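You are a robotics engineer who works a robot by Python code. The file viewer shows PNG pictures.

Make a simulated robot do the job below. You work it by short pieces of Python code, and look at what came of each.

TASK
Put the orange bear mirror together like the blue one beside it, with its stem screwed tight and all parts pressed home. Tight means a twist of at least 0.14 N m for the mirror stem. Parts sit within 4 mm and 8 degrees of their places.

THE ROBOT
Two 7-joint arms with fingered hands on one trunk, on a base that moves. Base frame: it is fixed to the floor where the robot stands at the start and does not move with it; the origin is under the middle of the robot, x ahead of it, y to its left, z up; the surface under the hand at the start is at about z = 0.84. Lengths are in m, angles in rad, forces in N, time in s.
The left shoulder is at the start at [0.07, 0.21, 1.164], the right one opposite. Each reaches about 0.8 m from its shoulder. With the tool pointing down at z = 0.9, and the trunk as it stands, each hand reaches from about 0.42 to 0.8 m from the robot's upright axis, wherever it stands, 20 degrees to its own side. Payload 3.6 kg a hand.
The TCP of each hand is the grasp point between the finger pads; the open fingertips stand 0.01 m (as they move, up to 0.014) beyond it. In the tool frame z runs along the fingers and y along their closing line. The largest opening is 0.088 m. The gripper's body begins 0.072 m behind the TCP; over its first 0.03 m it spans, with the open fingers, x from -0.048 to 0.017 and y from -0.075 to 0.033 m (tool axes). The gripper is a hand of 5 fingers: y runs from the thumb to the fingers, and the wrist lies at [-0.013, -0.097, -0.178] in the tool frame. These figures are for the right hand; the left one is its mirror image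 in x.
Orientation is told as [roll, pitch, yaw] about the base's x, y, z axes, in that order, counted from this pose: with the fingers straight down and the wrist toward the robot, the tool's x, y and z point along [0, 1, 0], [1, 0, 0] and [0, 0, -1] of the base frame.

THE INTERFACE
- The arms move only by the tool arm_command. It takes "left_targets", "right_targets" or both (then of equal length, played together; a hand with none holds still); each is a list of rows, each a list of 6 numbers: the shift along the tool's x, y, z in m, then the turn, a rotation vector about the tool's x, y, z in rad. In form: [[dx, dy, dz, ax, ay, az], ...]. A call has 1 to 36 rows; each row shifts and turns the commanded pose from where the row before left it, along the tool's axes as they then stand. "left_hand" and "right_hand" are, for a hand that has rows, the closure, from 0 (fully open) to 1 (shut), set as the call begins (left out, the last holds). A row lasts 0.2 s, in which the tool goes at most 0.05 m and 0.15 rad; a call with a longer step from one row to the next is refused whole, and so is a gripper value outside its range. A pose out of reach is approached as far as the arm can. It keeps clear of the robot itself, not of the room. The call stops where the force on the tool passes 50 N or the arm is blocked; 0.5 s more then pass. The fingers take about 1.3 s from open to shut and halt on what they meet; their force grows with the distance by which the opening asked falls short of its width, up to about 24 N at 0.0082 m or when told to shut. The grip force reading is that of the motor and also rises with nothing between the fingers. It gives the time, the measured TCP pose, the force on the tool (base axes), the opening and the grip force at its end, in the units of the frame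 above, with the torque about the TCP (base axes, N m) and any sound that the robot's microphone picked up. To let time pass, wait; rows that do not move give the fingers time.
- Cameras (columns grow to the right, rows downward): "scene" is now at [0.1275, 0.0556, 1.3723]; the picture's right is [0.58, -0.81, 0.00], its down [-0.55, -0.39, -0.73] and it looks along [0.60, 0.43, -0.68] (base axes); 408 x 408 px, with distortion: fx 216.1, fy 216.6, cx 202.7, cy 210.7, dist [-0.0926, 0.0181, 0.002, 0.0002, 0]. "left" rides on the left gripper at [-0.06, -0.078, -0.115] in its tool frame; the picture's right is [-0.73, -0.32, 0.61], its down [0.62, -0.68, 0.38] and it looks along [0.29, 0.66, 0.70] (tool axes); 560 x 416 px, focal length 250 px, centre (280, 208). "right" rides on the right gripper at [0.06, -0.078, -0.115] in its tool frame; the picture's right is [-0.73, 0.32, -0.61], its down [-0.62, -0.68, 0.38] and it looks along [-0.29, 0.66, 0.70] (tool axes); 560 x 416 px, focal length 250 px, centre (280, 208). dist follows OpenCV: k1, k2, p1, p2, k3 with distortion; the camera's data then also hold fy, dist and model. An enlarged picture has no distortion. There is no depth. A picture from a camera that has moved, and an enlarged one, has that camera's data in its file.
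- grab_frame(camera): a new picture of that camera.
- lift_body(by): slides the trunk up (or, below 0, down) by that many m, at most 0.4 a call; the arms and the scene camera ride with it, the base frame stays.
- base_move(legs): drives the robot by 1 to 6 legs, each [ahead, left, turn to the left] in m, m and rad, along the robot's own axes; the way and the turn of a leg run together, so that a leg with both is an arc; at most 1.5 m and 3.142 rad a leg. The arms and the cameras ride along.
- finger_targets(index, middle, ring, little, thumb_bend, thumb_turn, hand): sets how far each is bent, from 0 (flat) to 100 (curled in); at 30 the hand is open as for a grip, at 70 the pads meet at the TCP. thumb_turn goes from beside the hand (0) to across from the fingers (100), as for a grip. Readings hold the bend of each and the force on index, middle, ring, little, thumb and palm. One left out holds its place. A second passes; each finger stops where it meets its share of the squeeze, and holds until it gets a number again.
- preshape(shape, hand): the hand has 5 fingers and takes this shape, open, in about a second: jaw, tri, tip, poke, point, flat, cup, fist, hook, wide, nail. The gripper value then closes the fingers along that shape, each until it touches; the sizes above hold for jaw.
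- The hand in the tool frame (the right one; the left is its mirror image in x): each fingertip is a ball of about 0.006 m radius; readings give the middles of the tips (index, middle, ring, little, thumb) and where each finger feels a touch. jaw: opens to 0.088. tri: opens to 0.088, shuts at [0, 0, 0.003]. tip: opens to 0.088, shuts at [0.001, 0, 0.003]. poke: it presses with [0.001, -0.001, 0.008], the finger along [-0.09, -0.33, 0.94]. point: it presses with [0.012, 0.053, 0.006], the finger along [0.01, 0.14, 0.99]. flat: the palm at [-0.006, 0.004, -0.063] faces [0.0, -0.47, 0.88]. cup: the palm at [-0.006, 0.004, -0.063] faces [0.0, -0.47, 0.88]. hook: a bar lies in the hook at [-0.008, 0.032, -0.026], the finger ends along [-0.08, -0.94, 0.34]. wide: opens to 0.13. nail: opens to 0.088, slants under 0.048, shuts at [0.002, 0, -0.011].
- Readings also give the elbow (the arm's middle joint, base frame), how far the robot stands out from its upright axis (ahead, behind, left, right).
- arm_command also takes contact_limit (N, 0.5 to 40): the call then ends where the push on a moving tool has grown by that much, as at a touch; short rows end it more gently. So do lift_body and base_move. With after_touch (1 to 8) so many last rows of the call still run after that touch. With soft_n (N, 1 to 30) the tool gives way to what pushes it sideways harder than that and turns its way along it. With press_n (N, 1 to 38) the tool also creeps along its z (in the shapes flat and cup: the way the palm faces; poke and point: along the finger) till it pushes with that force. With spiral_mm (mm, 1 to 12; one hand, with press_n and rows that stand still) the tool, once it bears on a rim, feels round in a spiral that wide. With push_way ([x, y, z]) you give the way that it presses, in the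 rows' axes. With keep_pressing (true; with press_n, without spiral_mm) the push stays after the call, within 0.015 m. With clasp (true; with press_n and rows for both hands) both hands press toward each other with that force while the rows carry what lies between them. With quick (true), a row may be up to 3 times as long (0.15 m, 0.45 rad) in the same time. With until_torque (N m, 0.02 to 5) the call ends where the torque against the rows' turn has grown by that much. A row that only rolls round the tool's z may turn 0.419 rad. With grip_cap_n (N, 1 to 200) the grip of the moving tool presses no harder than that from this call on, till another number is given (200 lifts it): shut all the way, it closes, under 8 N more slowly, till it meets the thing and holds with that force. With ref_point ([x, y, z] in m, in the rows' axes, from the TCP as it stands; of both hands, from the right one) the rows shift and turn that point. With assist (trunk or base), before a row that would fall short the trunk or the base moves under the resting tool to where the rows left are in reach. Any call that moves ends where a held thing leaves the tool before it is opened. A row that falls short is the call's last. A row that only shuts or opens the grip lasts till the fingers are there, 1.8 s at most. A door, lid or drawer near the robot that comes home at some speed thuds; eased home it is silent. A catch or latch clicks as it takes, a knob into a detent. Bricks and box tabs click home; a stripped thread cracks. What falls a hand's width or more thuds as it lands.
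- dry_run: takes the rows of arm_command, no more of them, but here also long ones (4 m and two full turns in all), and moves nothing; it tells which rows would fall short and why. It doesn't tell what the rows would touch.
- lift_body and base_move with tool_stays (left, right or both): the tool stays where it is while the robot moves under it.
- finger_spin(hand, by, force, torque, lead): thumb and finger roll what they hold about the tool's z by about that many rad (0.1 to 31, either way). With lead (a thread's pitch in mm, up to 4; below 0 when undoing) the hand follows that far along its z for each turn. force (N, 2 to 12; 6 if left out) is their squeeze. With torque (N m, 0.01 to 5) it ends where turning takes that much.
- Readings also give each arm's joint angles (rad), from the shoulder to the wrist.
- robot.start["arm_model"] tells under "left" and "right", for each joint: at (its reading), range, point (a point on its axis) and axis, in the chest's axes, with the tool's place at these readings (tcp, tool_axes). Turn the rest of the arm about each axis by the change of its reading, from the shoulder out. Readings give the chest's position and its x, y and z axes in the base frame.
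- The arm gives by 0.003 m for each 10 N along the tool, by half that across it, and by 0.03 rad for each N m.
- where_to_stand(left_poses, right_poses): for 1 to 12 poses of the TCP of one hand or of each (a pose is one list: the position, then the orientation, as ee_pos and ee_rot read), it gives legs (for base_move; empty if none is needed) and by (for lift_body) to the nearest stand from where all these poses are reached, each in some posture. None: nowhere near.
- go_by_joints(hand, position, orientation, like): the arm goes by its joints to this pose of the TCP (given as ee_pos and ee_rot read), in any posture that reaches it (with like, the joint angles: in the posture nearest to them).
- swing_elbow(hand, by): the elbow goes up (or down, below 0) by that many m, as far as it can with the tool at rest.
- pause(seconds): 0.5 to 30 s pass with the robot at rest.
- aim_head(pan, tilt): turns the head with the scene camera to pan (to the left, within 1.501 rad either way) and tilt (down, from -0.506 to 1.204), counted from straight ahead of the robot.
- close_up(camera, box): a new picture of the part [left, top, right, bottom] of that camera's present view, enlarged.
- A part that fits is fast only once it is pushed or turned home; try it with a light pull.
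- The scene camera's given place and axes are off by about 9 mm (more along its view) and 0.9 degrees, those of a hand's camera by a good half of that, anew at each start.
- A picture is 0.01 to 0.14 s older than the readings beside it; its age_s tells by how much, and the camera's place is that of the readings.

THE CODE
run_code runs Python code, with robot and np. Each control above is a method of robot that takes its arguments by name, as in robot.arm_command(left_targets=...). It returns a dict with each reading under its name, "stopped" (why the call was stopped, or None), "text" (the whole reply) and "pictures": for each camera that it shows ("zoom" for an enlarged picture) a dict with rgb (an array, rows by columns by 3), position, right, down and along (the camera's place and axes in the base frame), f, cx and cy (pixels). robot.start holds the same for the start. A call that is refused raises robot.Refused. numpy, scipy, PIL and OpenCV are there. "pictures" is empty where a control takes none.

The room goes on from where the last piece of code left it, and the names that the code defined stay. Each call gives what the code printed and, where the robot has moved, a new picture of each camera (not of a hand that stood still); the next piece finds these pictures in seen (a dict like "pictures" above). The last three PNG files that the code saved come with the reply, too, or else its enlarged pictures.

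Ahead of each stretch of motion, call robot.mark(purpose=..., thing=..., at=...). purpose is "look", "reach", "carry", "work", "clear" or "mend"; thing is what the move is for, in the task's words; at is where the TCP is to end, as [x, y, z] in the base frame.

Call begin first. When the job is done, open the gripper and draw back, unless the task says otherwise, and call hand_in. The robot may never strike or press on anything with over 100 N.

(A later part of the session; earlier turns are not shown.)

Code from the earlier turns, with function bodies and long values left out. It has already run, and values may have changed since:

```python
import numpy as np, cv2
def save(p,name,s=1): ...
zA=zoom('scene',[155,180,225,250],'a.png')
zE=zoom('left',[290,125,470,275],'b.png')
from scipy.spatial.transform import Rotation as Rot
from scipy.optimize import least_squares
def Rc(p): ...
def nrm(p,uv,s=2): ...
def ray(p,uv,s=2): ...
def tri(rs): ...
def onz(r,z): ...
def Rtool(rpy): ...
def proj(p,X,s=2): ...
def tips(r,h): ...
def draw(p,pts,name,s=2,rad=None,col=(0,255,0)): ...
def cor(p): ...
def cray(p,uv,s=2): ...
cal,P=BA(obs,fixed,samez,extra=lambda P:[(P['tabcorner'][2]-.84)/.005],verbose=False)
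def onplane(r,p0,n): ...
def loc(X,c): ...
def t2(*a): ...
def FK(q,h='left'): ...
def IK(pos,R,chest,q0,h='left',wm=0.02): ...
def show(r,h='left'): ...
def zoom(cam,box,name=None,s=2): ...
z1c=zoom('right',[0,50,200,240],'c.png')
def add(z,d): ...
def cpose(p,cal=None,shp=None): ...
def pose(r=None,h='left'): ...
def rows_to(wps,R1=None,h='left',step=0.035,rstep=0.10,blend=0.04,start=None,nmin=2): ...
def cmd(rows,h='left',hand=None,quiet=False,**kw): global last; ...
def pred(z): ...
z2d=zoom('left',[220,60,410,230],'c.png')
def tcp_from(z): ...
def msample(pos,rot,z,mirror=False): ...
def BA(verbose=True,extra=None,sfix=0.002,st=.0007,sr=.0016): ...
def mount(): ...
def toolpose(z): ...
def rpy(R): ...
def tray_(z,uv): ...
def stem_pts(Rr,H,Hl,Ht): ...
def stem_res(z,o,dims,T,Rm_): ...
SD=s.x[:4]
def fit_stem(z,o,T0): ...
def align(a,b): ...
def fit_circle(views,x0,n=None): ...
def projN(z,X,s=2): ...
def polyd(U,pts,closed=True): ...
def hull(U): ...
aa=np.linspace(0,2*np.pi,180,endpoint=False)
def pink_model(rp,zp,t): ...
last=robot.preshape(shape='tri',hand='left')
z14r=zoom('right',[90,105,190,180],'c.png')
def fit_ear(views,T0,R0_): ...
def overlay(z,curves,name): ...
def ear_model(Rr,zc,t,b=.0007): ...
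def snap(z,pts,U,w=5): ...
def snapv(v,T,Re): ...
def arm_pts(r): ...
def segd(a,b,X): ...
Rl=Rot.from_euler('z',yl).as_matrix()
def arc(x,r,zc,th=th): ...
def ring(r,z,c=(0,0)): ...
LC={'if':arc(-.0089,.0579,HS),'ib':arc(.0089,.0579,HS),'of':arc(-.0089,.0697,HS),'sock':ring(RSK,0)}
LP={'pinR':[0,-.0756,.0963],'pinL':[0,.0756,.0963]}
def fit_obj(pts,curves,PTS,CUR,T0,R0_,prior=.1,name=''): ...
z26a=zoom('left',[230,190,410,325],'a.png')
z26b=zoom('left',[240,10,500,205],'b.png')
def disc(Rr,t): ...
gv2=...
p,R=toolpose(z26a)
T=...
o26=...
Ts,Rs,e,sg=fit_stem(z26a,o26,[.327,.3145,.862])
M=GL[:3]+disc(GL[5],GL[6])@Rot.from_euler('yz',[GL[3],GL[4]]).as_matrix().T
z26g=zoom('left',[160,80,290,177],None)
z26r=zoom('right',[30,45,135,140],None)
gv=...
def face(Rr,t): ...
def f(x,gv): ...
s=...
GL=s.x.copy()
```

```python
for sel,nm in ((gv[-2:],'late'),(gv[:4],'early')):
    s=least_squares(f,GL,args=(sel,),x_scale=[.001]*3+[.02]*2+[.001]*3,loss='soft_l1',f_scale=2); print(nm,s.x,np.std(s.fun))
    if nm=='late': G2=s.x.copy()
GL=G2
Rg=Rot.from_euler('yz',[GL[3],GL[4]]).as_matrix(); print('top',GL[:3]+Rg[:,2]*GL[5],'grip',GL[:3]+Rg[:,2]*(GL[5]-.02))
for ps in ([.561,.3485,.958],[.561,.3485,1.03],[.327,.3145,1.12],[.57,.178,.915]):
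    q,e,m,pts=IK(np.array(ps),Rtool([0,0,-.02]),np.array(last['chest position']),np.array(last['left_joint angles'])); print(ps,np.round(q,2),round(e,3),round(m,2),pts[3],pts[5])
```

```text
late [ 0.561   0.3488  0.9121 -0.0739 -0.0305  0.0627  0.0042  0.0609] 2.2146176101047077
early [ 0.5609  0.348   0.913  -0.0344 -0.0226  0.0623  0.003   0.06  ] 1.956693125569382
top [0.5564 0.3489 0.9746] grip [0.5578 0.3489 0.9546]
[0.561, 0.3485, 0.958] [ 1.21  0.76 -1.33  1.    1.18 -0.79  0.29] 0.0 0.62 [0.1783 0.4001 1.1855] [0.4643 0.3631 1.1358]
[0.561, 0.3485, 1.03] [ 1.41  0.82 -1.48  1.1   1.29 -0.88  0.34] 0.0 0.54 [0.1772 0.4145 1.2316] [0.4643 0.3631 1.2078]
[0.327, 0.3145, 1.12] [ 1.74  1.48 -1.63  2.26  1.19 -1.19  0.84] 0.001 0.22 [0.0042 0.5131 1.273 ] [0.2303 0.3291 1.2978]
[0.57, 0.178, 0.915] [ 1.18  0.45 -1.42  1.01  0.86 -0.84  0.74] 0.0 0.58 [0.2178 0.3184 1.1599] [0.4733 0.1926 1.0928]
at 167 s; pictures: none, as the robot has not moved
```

```python
p,R=toolpose(z26a)
robot.mark(purpose='clear',thing='lower frame half',at=[0.329,0.315,1.03])
r=cmd([[0]*6],hand=0.60,quiet=True); print(r['left_finger_gap'],r['left_ft_force'])
robot.mark(purpose='reach',thing='mirror glass',at=[0.559,0.349,0.96])
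RG=Rtool([0,-.03,-.026])
rw=rows_to([[p[0],p[1],1.055],[.557,.349,1.055],[.557,.349,1.0]],RG,start=(p,R),step=.028,blend=.05)
d=robot.dry_run(left_targets=rw)['text']; print(len(rw),d)
assert d.startswith('every')
r=cmd(rw,hand=0.68); print(r['left_fingertips'])
z27a=zoom('left',[200,170,440,350],'a.png'); pred(z27a)
z27b=zoom('left',[330,20,560,192],'b.png'); pred(z27b)
z27s=zoom('scene',[150,195,240,285],'c.png'); pred(z27s)
```

```text
0.0357 [0.4, 0.1, 0.1]
18 every row is in reach
left fingertips at the last pose, as now bent (base frame): [[0.58, 0.341, 0.998], [0.581, 0.357, 0.998], [0.551, 0.371, 1.047], [0.55, 0.381, 1.053], [0.533, 0.351, 0.997]]
t 173.7 stop None | pos [0.5585 0.3503 0.9995] rot [-0.004, -0.036, -0.027] F [-0.5, 0.9, -0.2] M [0.0, 0.0, 0.03] gap 0.0278 grip 0.1 elbow [0.162, 0.3976, 1.143]
[[-0.0072, 0.0198, 0.0036], [0.0076, 0.0199, 0.003], [0.0209, -0.0057, -0.0461], [0.0314, -0.0066, -0.052], [0.0002, -0.0208, 0.0018]]
{'holdBL': [655, 744], 'holdBR': [1062, 494], 'tabcorner': [105, 746], 'holdTR': [1029, 458]}
{'holeL': [610, 998], 'tabL': [766, 696], 'footLo': [689, 1036], 'footLi': [751, 996], 'padLof': [744, 793], 'padLob': [678, 747], 'padLif': [868, 712], 'padLib': [791, 669]}
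{'stem_tip': [421, 175], 'trayFL': [318, 301], 'holdBL': [532, 164], 'holdBR': [717, 259], 'ear1': [529, 339], 'ear2': [653, 409], 'pinL': [776, 226], 'holeL': [831, 259], 'tabL': [924, 191], 'stud': [370, 562], 'footLo': [830, 296], 'footLi': [855, 308], 'padLof': [895, 206], 'padLob': [908, 191], 'holdTR': [723, 215], 'lowLif': [803, 277], 'lowLib': [827, 250], 'trayFR': [1050, 734], 'padLif': [934, 226], 'padLib': [946, 209], 'padRif': [1093, 304], 'padRib': [1107, 286], 'footRi': [1110, 439], 'lowRif': [1095, 426], 'lowRib': [1116, 395], 'lowLof': [775, 263], 'lowLob': [799, 236]}
at 174 s; pictures: scene, left, a.png, b.png, c.png
```

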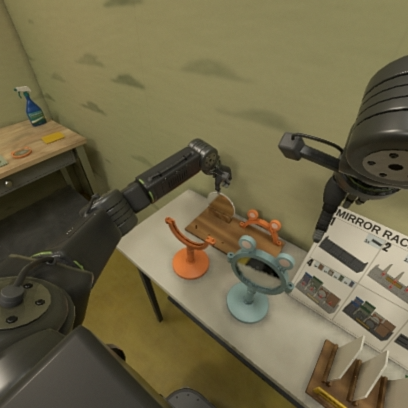

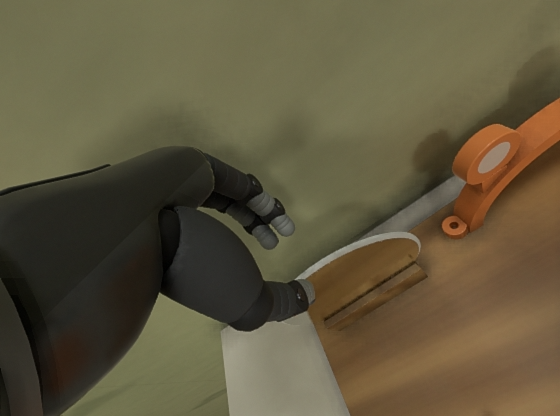

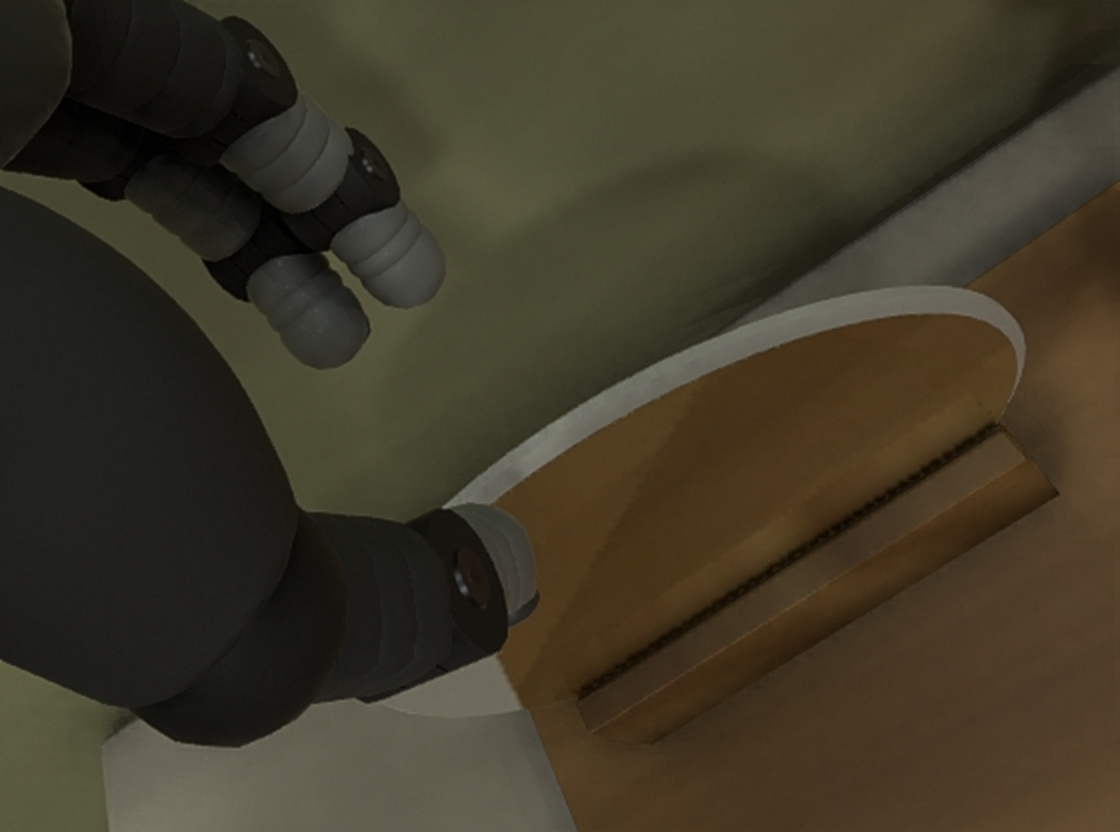

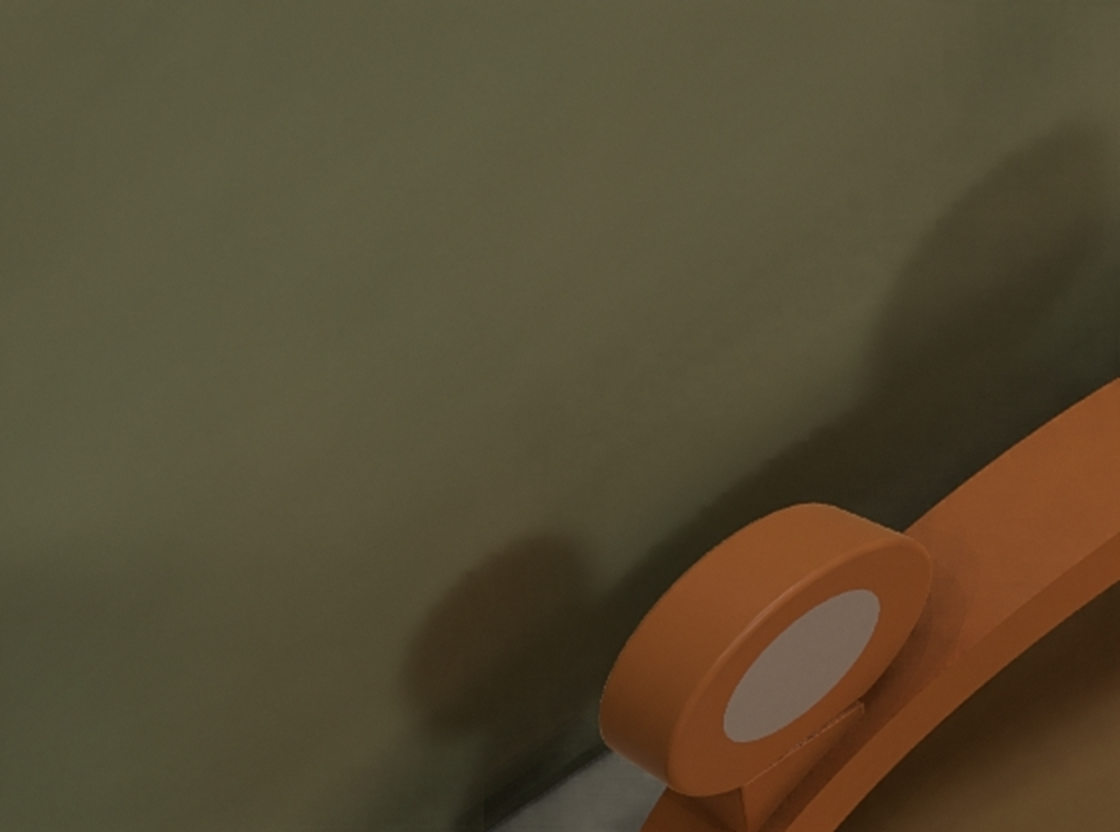

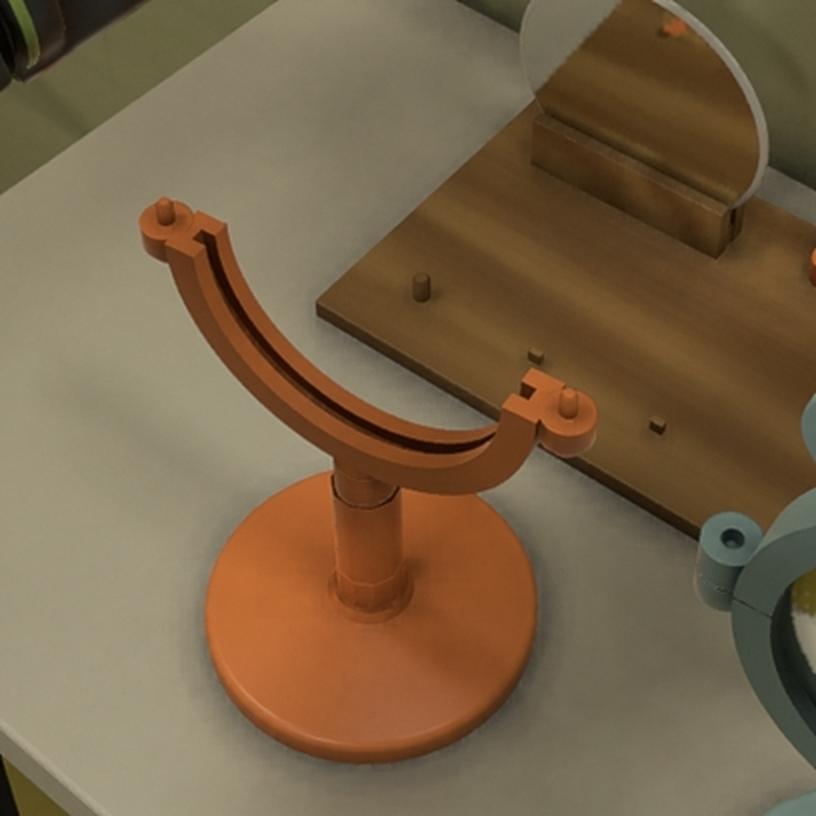

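```python
z27t=zoom('scene',[160,208,194,242],'a.png'); z27u=zoom('scene',[192,225,226,259],'b.png')
z27c=zoom('left',[400,170,520,260],'c.png'); pred(z27c)
```

```text
{'holdBR': [268, 987], 'holeL': [510, 520], 'footLo': [659, 592], 'footLi': [779, 516], 'padLof': [765, 128], 'padLob': [639, 41], 'holdTR': [203, 916]}
at 174 s; pictures: a.png, b.png, c.png
```

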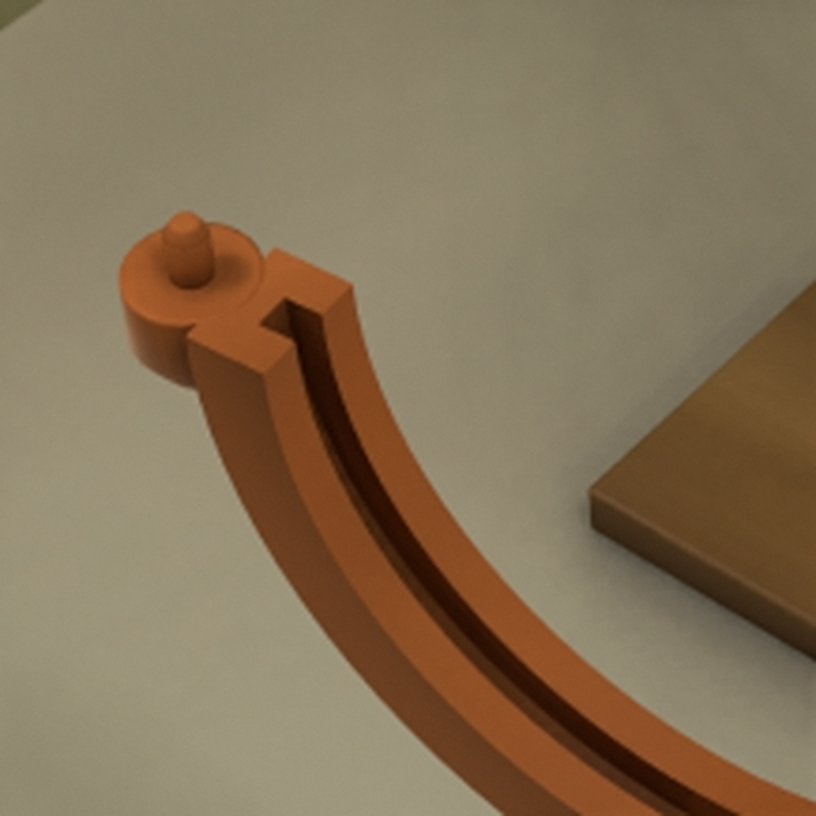

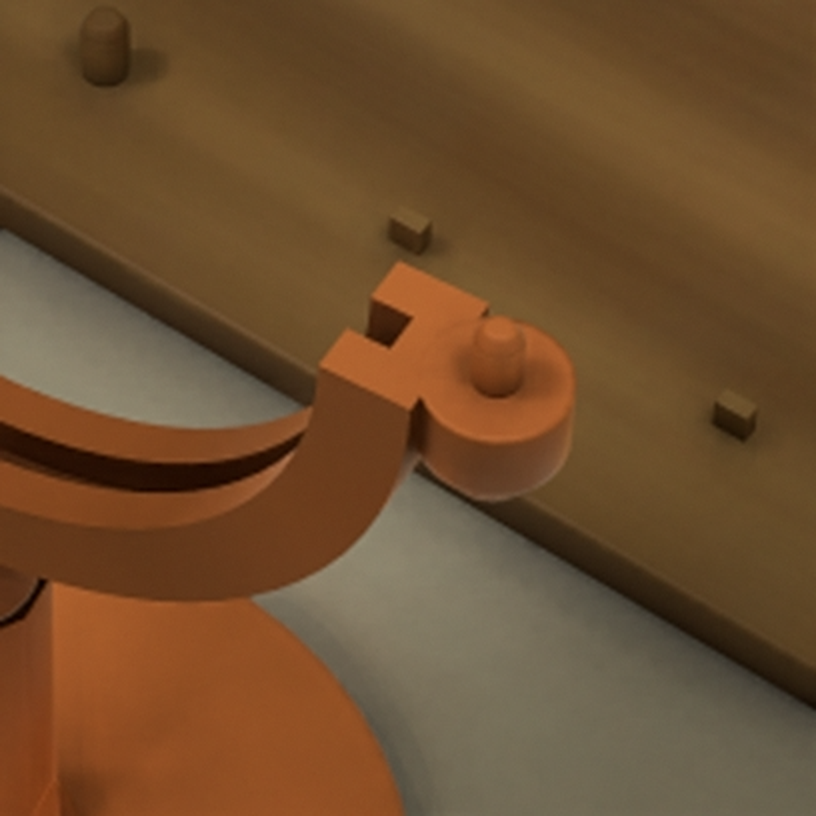

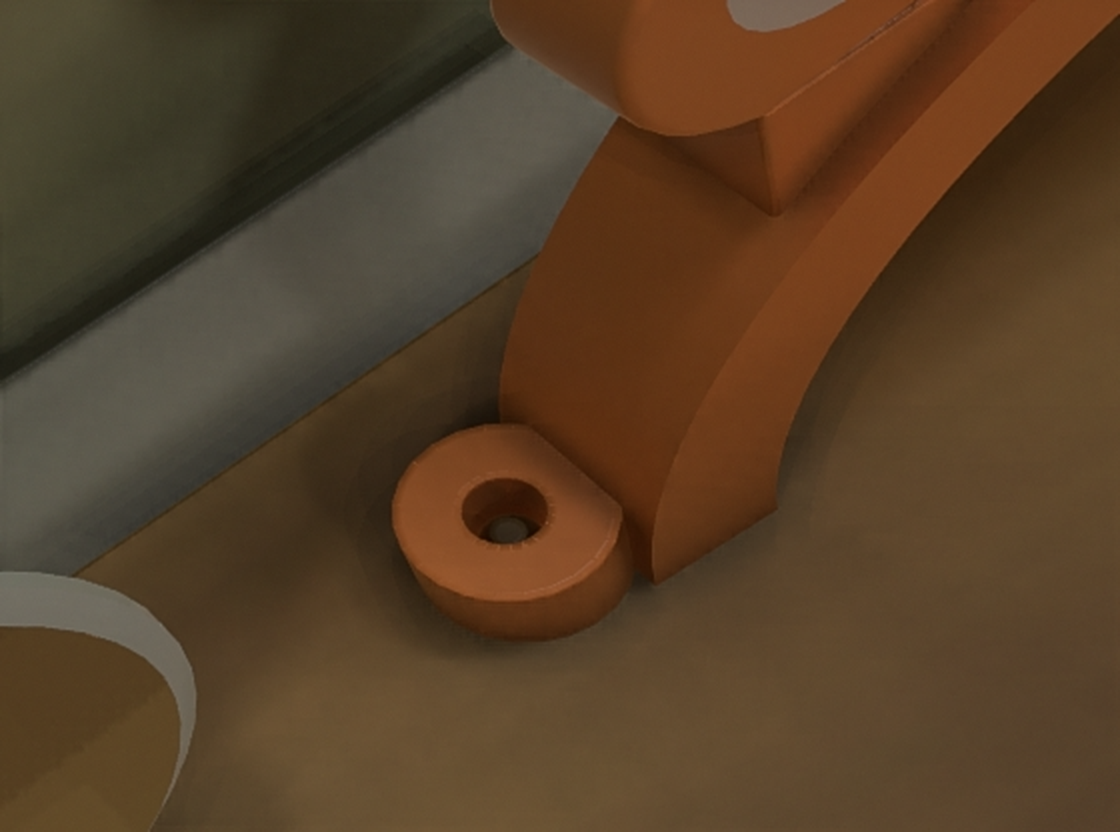

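```python
add(z27a,{'holdBL':(652,744),'holdBR':(1059,492),'holdTR':(1026,457),'tabcorner':(103,742)}); add(z27c,{'holeL':(505,513),'footLo':(655,584),'footLi':(777,508),'padLof':(762,119)})
add(z27s,{'holdBL':(532,164),'holdBR':(717,259),'holdTR':(723,215)}); add(z27t,{'trayFL':(590,493)})
BA(verbose=False)
sL={'pinL':(185,220),'Lif':(263,376),'Lib':(353,286),'Lof':(188,335),'Lob':(277,248),'Lg_if':(294,343),'Lg_ib':(322,316),'Lg_of':(260,324),'Lg_ob':(288,297)}
sR={'pinR':(499,327),'Rif':(321,364),'Rib':(400,261),'Rof':(411,410),'Rob':(489,305),'Rg_if':(348,328),'Rg_ib':(371,296),'Rg_of':(390,349),'Rg_ob':(412,317)}
Tf,Rf=fit_obj([(z27t,sL),(z27u,sR)],[(z27s,{'sock':[(337,485),(350,499),(370,503),(390,495)]})],LP,LC,T,Rl,prior=.05,name='standing')
for k in ('Lif','Lib','Lof'): print(k,onz(cray(z27t,sL[k]),1.0095))
for k in ('Rif','Rib','Rof'): print(k,onz(cray(z27u,sR[k]),1.0095))
v27=(z27a,[(450,502),(520,444),(620,381),(720,334),(820,300),(910,286),(970,291),(1010,315),(1025,355),(1015,395),(400,708),(470,716)],[(500,503),(600,433),(700,378),(800,338),(900,315),(960,316),(1000,333),(1016,365)])
s=least_squares(f,GL,args=(gv[-2:]+[v27],),x_scale=[.001]*3+[.02]*2+[.001]*3,loss='soft_l1',f_scale=2); print(s.x,np.std(s.fun)); GL=s.x.copy(); print(np.round(f(GL,[v27]),1))
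Rg=Rot.from_euler('yz',[GL[3],GL[4]]).as_matrix(); gg=GL[:3]+Rg[:,2]*(GL[5]-.018); print('grip',gg)
p,R=toolpose(z27a); print(p,rpy(R))
```

```text
res trayFL ('left', 2) [0.8721 0.2797]
  res holdBR ('scene', 0) [-1.2695  0.3895]
  res trayBR ('left', 0) [-1.2235 -0.3699]
  res footRi ('right', 0) [-0.377   1.1694]
standing T [0.3288 0.3148 0.922 ] rpy [ 0.0042 -0.01    0.0764] rms 1.11 sd [0.0009 0.0011 0.0012 0.005  0.006  0.0037]
Lif [0.3142 0.3713 1.0095]
Lib [0.3322 0.3726 1.0095]
Lof [0.314  0.3833 1.0095]
Rif [0.3233 0.2558 1.0095]
Rib [0.341  0.2571 1.0095]
Rof [0.3239 0.2439 1.0095]
[ 0.5606  0.3487  0.9125 -0.0781 -0.0288  0.0626  0.0037  0.0606] 2.4645693110479003
[ 4.2  1.2 -0.3  0.   0.2  2.   2.1 -1.1  2.3 -0.2  2.  -3.7  5.3  2.7  0.1 -0.7  0.1  2.6  4.6  0.1]
grip [0.5572 0.3488 0.957 ]
[0.5565 0.3483 0.9993] [-0.0031 -0.0366 -0.0266]
at 174 s; pictures: none, as the robot has not moved
```

```python
g4=np.array([.5608,.3487,.959])
r=cmd(rows_to([g4],RG,start=(p,R),step=.012))
r=cmd([[0]*6],hand=1.0,grip_cap_n=16); print(r['left_fingertips'],r['left_touch'],r['left_finger forces'],r.get('left_mean force'))
z28a=zoom('left',[200,170,440,350],'a.png'); pred(z28a)
z28r=zoom('right',[30,45,135,140],'b.png')
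```

```text
t 175.3 stop None | pos [0.563  0.35   0.9593] rot [0.001, -0.03, -0.027] F [-0.2, 0.4, -0.1] M [0.01, 0.02, -0.03] gap 0.0278 grip 0.1 elbow [0.1643, 0.3847, 1.1305]
t 177.4 stop None | pos [0.5629 0.3501 0.9591] rot [-0.001, -0.031, -0.026] F [0.5, -0.6, -0.2] M [0.02, -0.04, 0.04] gap 0.0001 grip 15.9 elbow [0.1658, 0.3842, 1.1338]
[[-0.0076, 0.0022, 0.0044], [0.0069, 0.0039, 0.0027], [0.0213, -0.0066, -0.0513], [0.0299, -0.0071, -0.056], [0.0, -0.0081, 0.0021]] [[-0.0081, -0.0002, 0.0042], [0.007, -0.0004, 0.0031], None, None, [0.0, -0.0041, 0.0012]] [9.1, 7.0, 0.1, 0.0, 15.7, 0.0] [0.13, -0.05, 0.07]
{'holdBL': [573, 733], 'holdBR': [1031, 441], 'tabcorner': [5, 735], 'holdTR': [990, 396]}
at 177 s; pictures: scene, left, a.png, b.png
```

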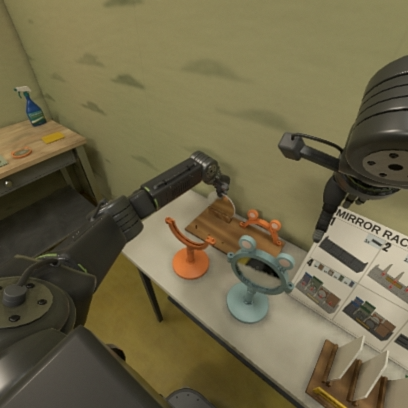

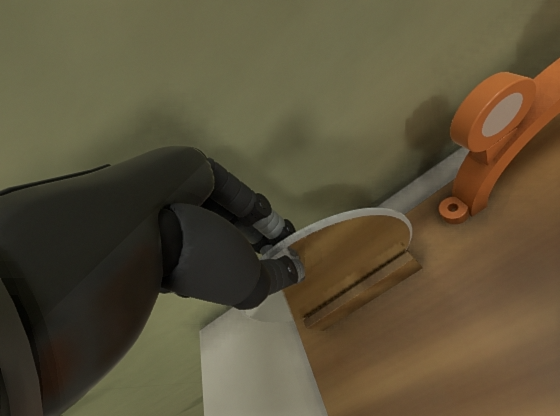

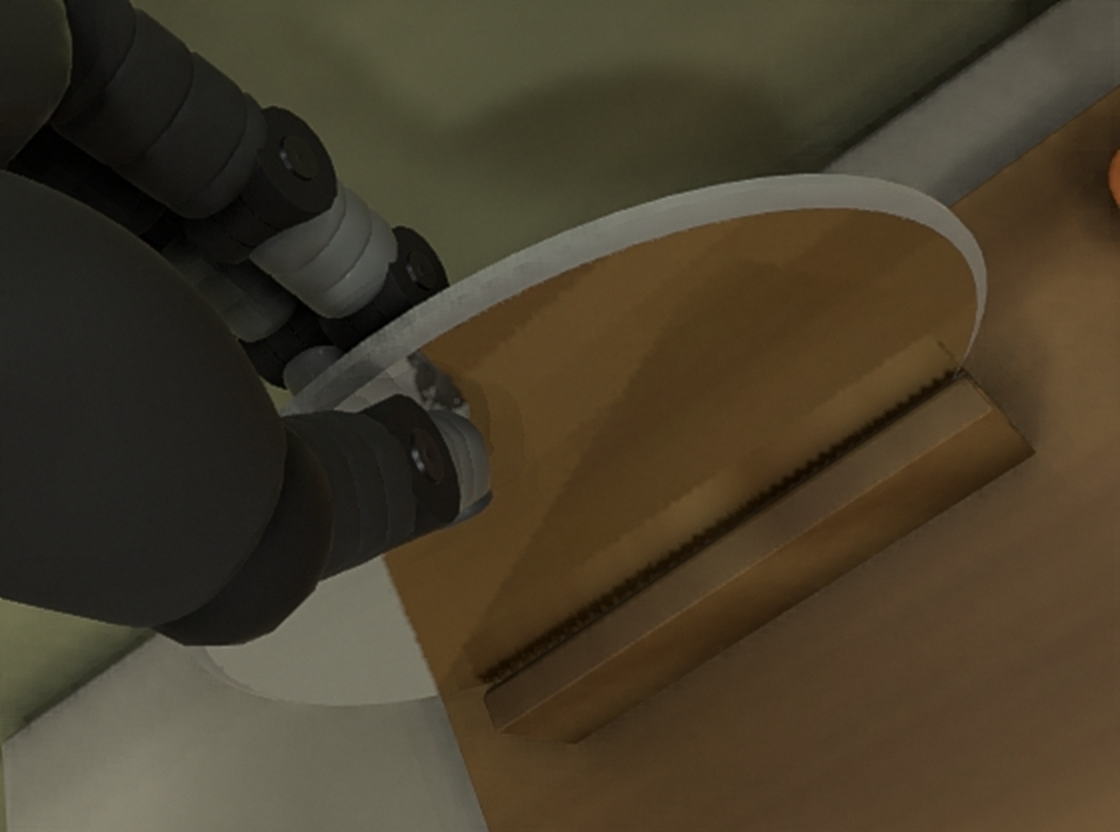

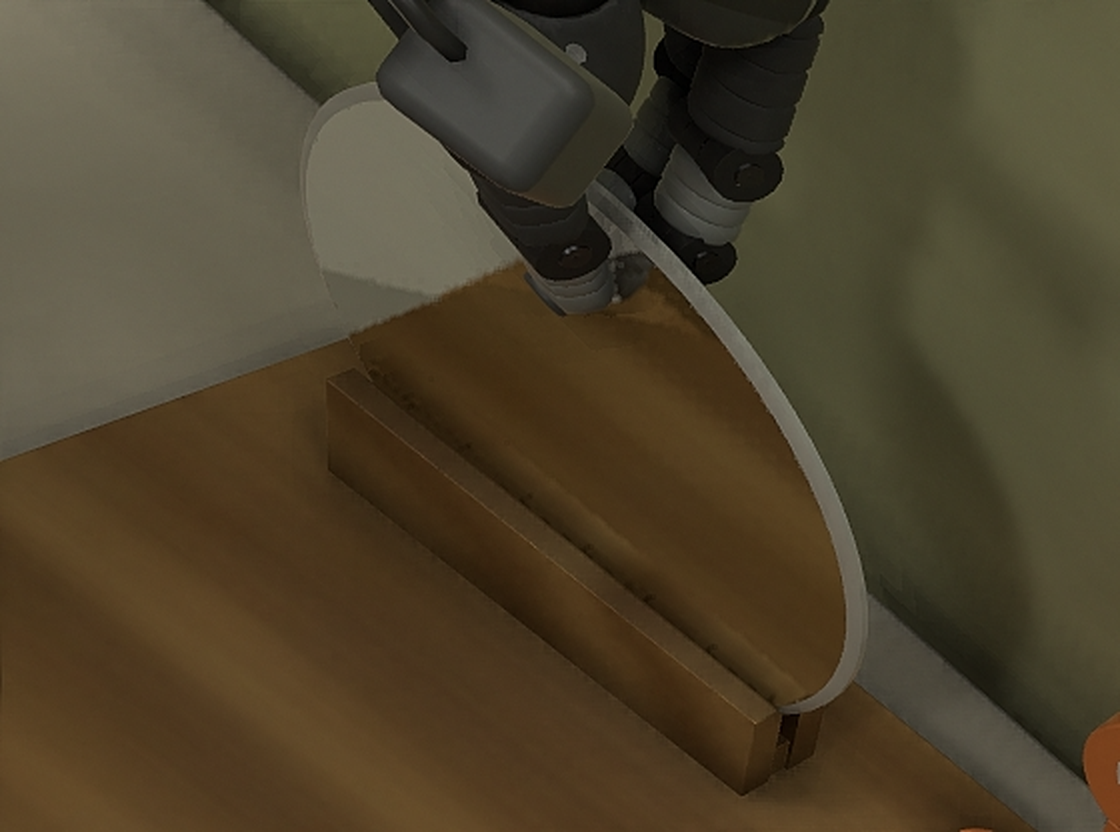

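```python
add(z28a,{'holdBL':(577,742),'holdBR':(1035,451),'holdTR':(992,407)}); BA(verbose=False)
p,R=toolpose(z28a); print(p,rpy(R))
robot.mark(purpose='carry',thing='mirror glass',at=[0.329,0.315,1.056])
RG2=Rtool([0,-.03,.076])
rw=rows_to([[p[0],p[1],1.06],[.47,.33,1.115],[.329,.3145,1.115],[.329,.3145,1.092]],RG2,start=(p,R),step=.022,blend=.045)
d=robot.dry_run(left_targets=rw)['text']; print(len(rw),d)
assert d.startswith('every')
r=cmd(rw); print(r['left_fingertips'],r['left_touch'])
z29a=zoom('left',[200,150,470,352],'a.png'); pred(z29a)
z29b=zoom('left',[360,150,480,240],'b.png')
z29s=zoom('scene',[150,170,240,260],'c.png')
```

```text
res trayFL ('left', 2) [0.8634 0.2829]
  res holdBR ('scene', 0) [-1.2882  0.3886]
  res trayBR ('left', 0) [-1.2252 -0.3733]
  res footRi ('right', 0) [-0.3755  1.1667]
[0.5611 0.3496 0.9588] [ 0.0036 -0.0317 -0.0256]
23 every row is in reach
left fingertips at the last pose, as now bent (base frame): [[0.334, 0.308, 1.09], [0.334, 0.323, 1.091], [0.321, 0.336, 1.145], [0.32, 0.345, 1.15], [0.322, 0.315, 1.092]]
t 182.4 stop None | pos [0.3323 0.3149 1.0933] rot [0.001, -0.03, 0.073] F [0.6, -0.5, -1.0] M [-0.02, -0.02, -0.01] gap 0.0001 grip 15.5 elbow [0.008, 0.5124, 1.2464]
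[[-0.0053, 0.0036, 0.004], [0.0078, 0.0039, 0.0027], [0.0209, -0.0039, -0.0557], [0.0312, -0.0045, -0.0593], [0.0005, -0.0081, 0.0023]] [[-0.0062, 0.0007, 0.004], [0.0081, -0.0001, 0.0024], None, None, [0.0001, -0.0017, 0.003]]
{'stem_tip': [391, 377], 'trayFL': [451, 540], 'holdBL': [408, 273], 'holdBR': [586, 146], 'ear1': [605, 352], 'ear2': [751, 261], 'pinL': [648, 27], 'holeL': [642, 39], 'stud': [836, 668], 'tabcorner': [144, 335], 'footLo': [675, 57], 'footLi': [700, 39], 'holdTR': [557, 115], 'lowLif': [721, 22], 'lowLof': [688, 46], 'lowLob': [663, 13]}
at 182 s; pictures: scene, left, a.png, b.png, c.png
```

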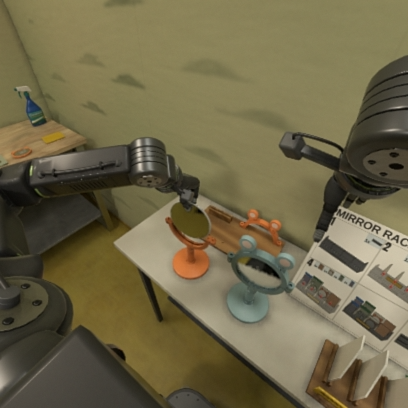

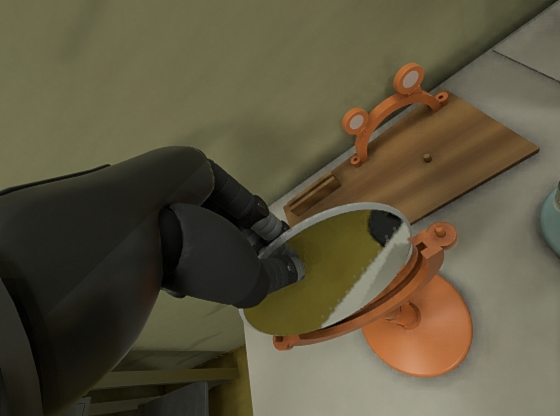

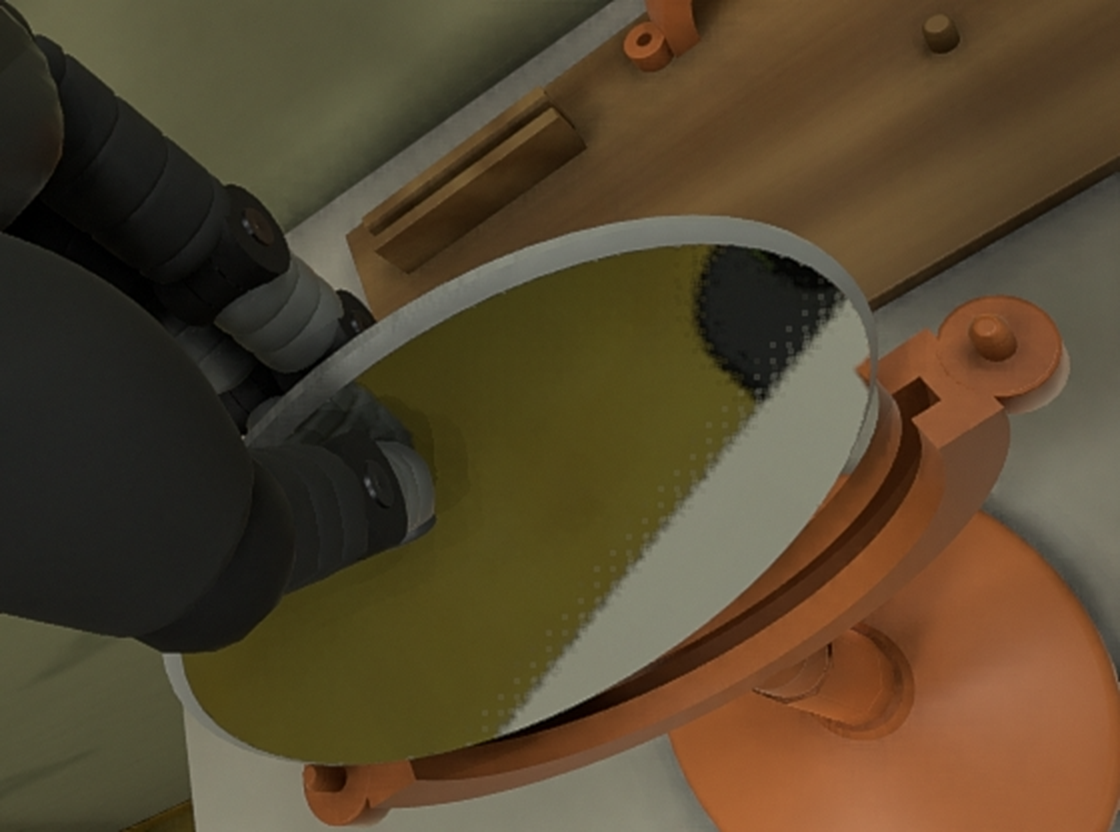

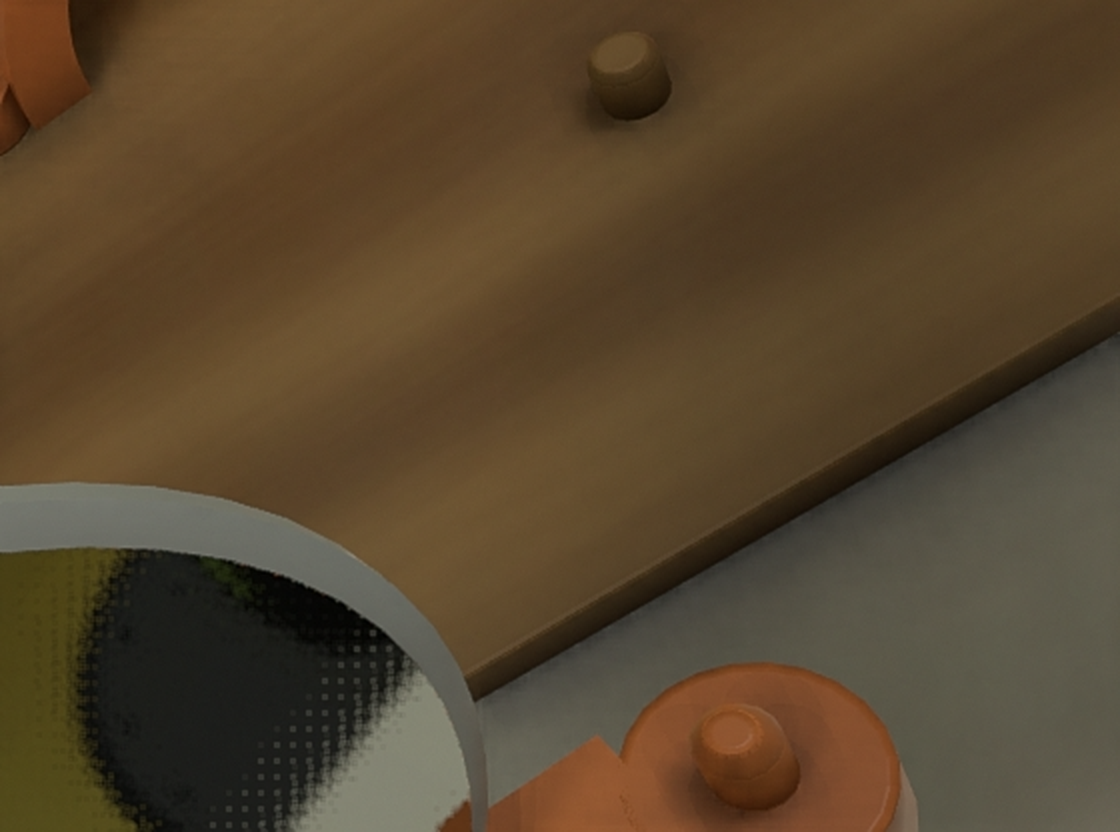

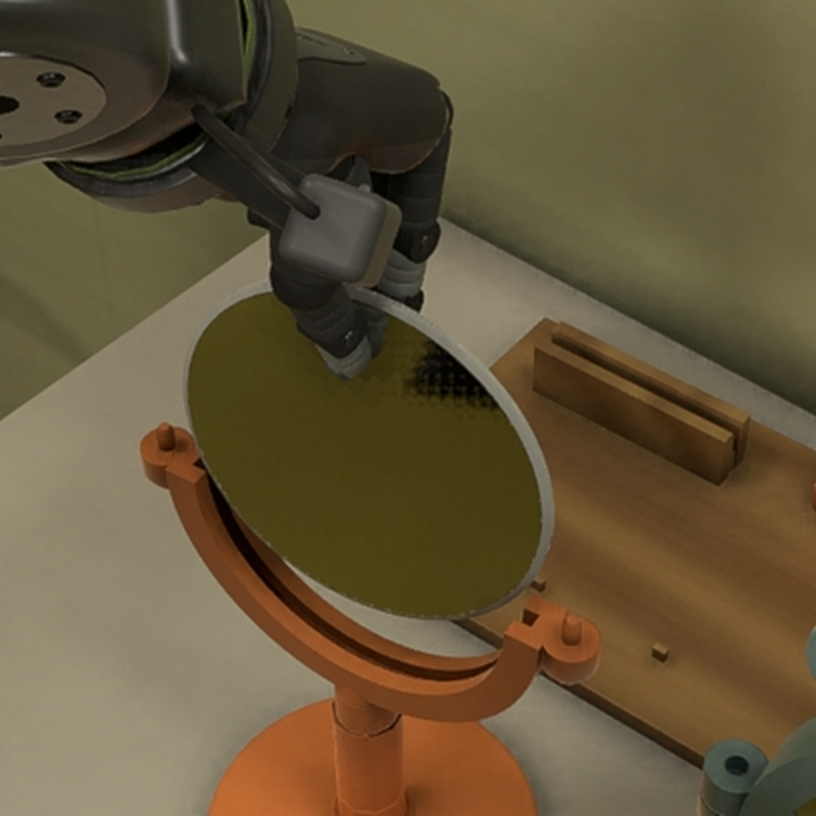

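```python
z29c=zoom('left',[360,195,465,274],'a.png'); z29d=zoom('left',[232,285,337,364],'b.png'); z29t=zoom('scene',[162,195,222,255],'c.png')
z29e=zoom('left',[330,55,550,220],None); pred(z29e)
```

```text
{'holdBR': [63, 657], 'ear1': [86, 910], 'ear2': [264, 799], 'pinL': [138, 512], 'pinR': [736, 70], 'holeL': [131, 526], 'holeR': [561, 210], 'tabL': [141, 351], 'tabR': [406, 143], 'trayBR': [575, 163], 'footLo': [172, 549], 'footLi': [202, 527], 'padLof': [138, 398], 'padLob': [122, 379], 'holdTR': [26, 619], 'lowLif': [228, 506], 'lowLib': [195, 467], 'trayFR': [1060, 464], 'padLif': [188, 361], 'padLib': [170, 342], 'padRif': [399, 198], 'padRib': [376, 180], 'padRof': [457, 152], 'padRob': [433, 136], 'footRi': [530, 291], 'footRo': [568, 263], 'lowRif': [688, 175], 'lowRib': [633, 144], 'lowRof': [742, 136], 'lowRob': [683, 105], 'lowLof': [187, 536], 'lowLob': [156, 495]}
at 182 s; pictures: a.png, b.png, c.png
```

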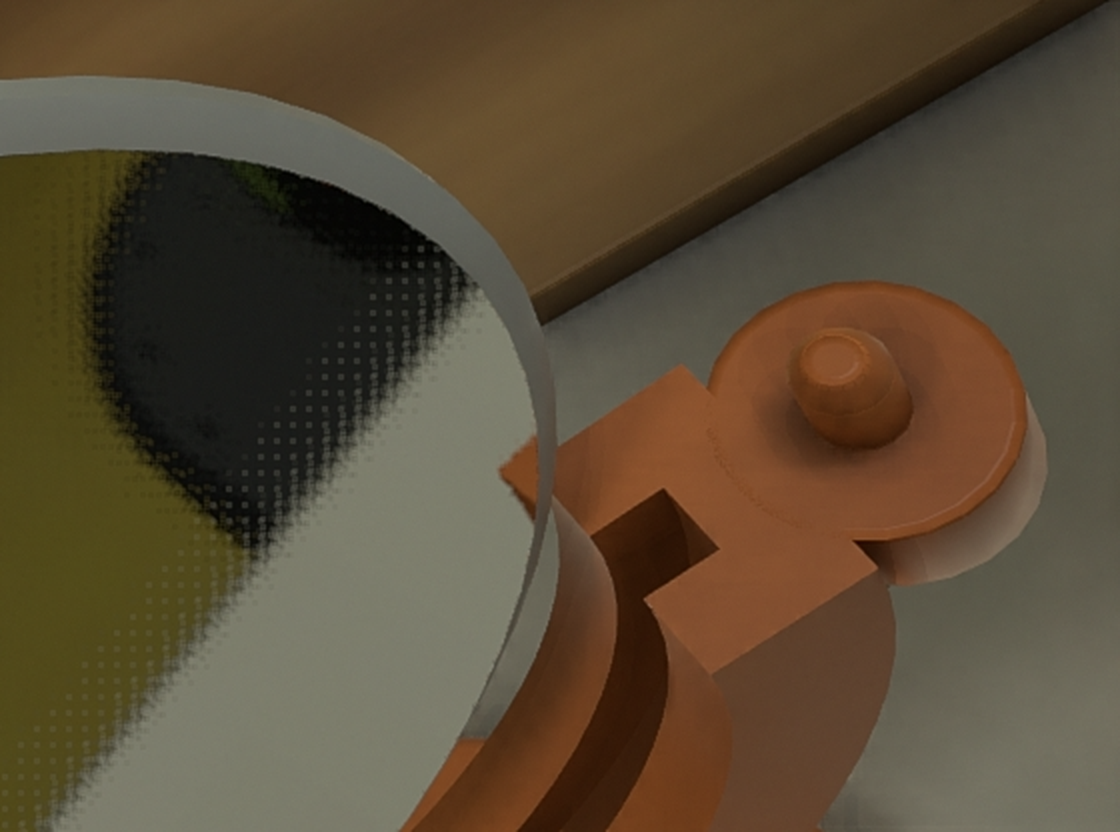

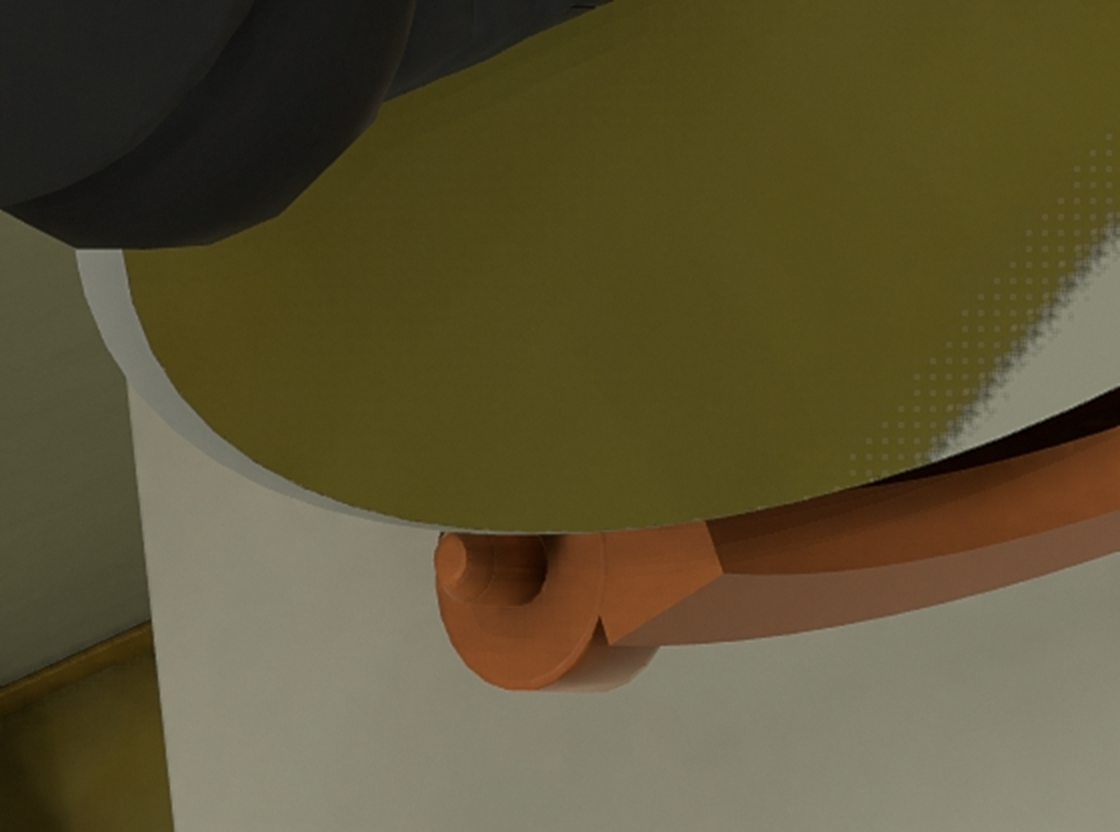

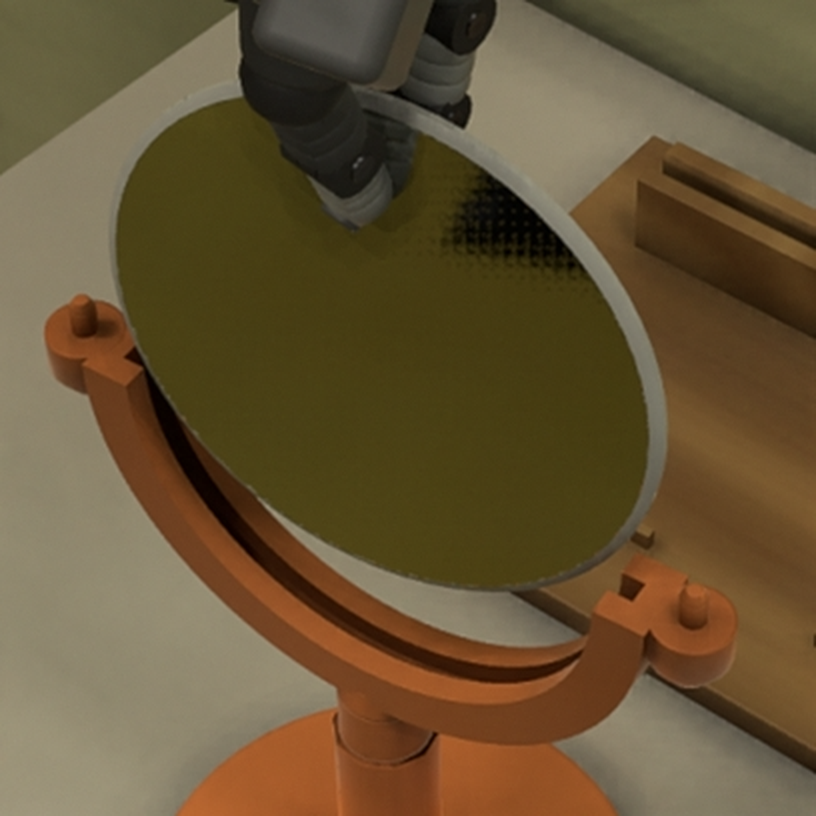

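```python
add(z29a,{'holdBL':(408,272),'holdBR':(585,145),'holdTR':(556,113),'holeL':(643,38),'footLi':(699,39)}); add(z29s,{'holdBL':(534,390),'holdBR':(720,485),'holdTR':(726,441)})
BA(verbose=False); p,R=toolpose(z29a); print(p,rpy(R))
fL=[(z29c,{'pinR':(832,358),'Rif':(712,673),'Rof':(879,568),'Rob':(682,364),'Rg_if':(645,600),'Rg_ib':(592,535),'Rg_of':(720,549),'Rg_ob':(664,488)}),(z29d,{'Lif':(723,573),'Lof':(610,645),'pinL':(452,558)})]
fS=[(z29t,{'pinL':(82,299),'Lif':(128,386),'Lof':(85,362),'Lg_if':(145,367),'Lg_of':(124,356),'pinR':(694,589),'Rif':(594,609),'Rof':(646,636),'Rib':(639,553),'Rg_if':(609,590),'Rg_of':(633,601),'Rg_ob':(645,585)})]
TfL,RfL=fit_obj(fL,[(z29a,{'of':[(1010,440),(985,510),(930,575),(850,630),(700,720),(560,775),(430,806)]})],LP,LC,Tf,Rf,prior=.01,name='frame left cam')
TfS,RfS=fit_obj(fS,[],LP,LC,Tf,Rf,prior=.01,name='frame scene cam')
for T_,R_ in ((TfL,RfL),(TfS,RfS)): print(' centre',T_+R_[:,2]*.0873)
def lens(Ro,Ri,t,e): return np.vstack([np.c_[np.full(180,x),rr*np.cos(aa),rr*np.sin(aa)] for x,rr in ((-t/2,Ri),(-e/2,Ro),(e/2,Ro),(t/2,Ri))])
gL=[(z29a,[(300,385),(380,322),(480,268),(580,230),(680,215),(770,224),(840,266),(875,335),(166,665),(195,722),(260,755)],[(350,385),(450,315),(550,272),(650,248),(740,247),(810,270),(860,322),(868,410),(820,505),(740,595),(640,672),(540,722),(420,758),(340,763),(240,742),(190,690)]),
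(z29c,[(90,76),(250,92),(380,142),(480,222),(540,320),(556,420),(545,520)],[(100,150),(250,163),(380,210),(470,278),(525,370),(538,470),(510,630),(455,742)]),
(z29d,[(80,275),(110,350),(180,430),(280,495),(400,525)],[(128,290),(170,385),(260,462),(380,515),(550,532),(750,513),(900,470),(1050,415)])]
gS=[(z29t,[(109,240),(125,165),(165,110),(220,84),(480,140),(560,205),(625,290),(660,370),(666,440),(650,520),(600,568),(520,590)],[(116,240),(135,170),(180,122),(470,160),(550,222),(615,310),(648,400),(645,480),(610,545),(540,583),(400,575),(290,520),(200,440),(140,335)])]
def gres(x,views,dims):
    Rm_=Rot.from_euler('yz',[x[3],x[4]]).as_matrix(); M=x[:3]+lens(*dims)@Rm_.T; r=[]
    for z,sl,fr in views:
        U=projN(z,M); r+=list(polyd(hull(U),sl))
        if fr: r+=list(polyd(U[:180],fr))
    return np.array(r)
x0=np.r_[p-[0,0,.047],0,.076]; GD=np.array([.0626,.0606,.004,.001])
def gsnap(views,x,dims):
    M=x[:3]+lens(*dims)@Rot.from_euler('yz',[x[3],x[4]]).as_matrix().T
    return [(z,snap(z,sl,hull(projN(z,M)),w=3),snap(z,fr,projN(z,M)[:180],w=3) if fr else []) for z,sl,fr in views]
s=least_squares(lambda x:np.r_[gres(x[:5],gL+gS,x[5:9]),gres(x[9:],gv[-2:]+[v27],x[5:9])],np.r_[x0,GD,GL[:5]],x_scale=([.001]*3+[.02]*2+[.001]*4)+[.001]*3+[.02]*2,loss='soft_l1',f_scale=2); print(s.x,np.std(s.fun)); GD=s.x[5:9]; xg=s.x[:5]
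for vs,nm in ((gL,'left'),(gS,'scene')):
    vs=gsnap(vs,xg,GD)
    s=least_squares(gres,xg,args=(vs,GD),x_scale=[.001]*3+[.02]*2,loss='soft_l1',f_scale=2); print(nm,s.x,np.std(s.fun),np.sqrt(np.diag(np.linalg.inv(s.jac.T@s.jac)))*2,'in tool',R.T@(s.x[:3]-p))
    if nm=='left': xgL=s.x.copy()
```

```text
res trayFL ('left', 2) [0.8585 0.2817]
  res holdBR ('scene', 0) [-1.2877  0.3772]
  res trayBR ('left', 0) [-1.2234 -0.3727]
  res footRi ('right', 0) [-0.3765  1.1682]
[0.3302 0.3146 1.0925] [ 0.0004 -0.0283  0.07  ]
frame left cam T [0.3248 0.3139 0.9227] rpy [-0.0066  0.0081  0.072 ] rms 1.42 sd [0.0003 0.0006 0.0004 0.0068 0.0039 0.0026]
frame scene cam T [0.3287 0.3159 0.9211] rpy [ 0.0089 -0.0067  0.0784] rms 0.89 sd [0.0026 0.003  0.0033 0.014  0.0172 0.0102]
 centre [0.3255 0.3145 1.01  ]
 centre [0.3281 0.315  1.0084]
[ 0.3267  0.313   1.0461  0.0693  0.167   0.0628  0.0604  0.0046  0.0019  0.5601  0.3486  0.9124 -0.0625 -0.0214] 3.075628299528127
left [0.3267 0.313  1.0461 0.0703 0.1672] 0.713690306159138 [0.     0.     0.0001 0.0013 0.0009] in tool [-0.0014 -0.0049  0.0463]
scene [0.3274 0.3124 1.0467 0.0762 0.1585] 1.2328403995969752 [0.0008 0.0007 0.001  0.0048 0.0051] in tool [-0.002  -0.0043  0.0458]
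at 182 s; pictures: none, as the robot has not moved
```

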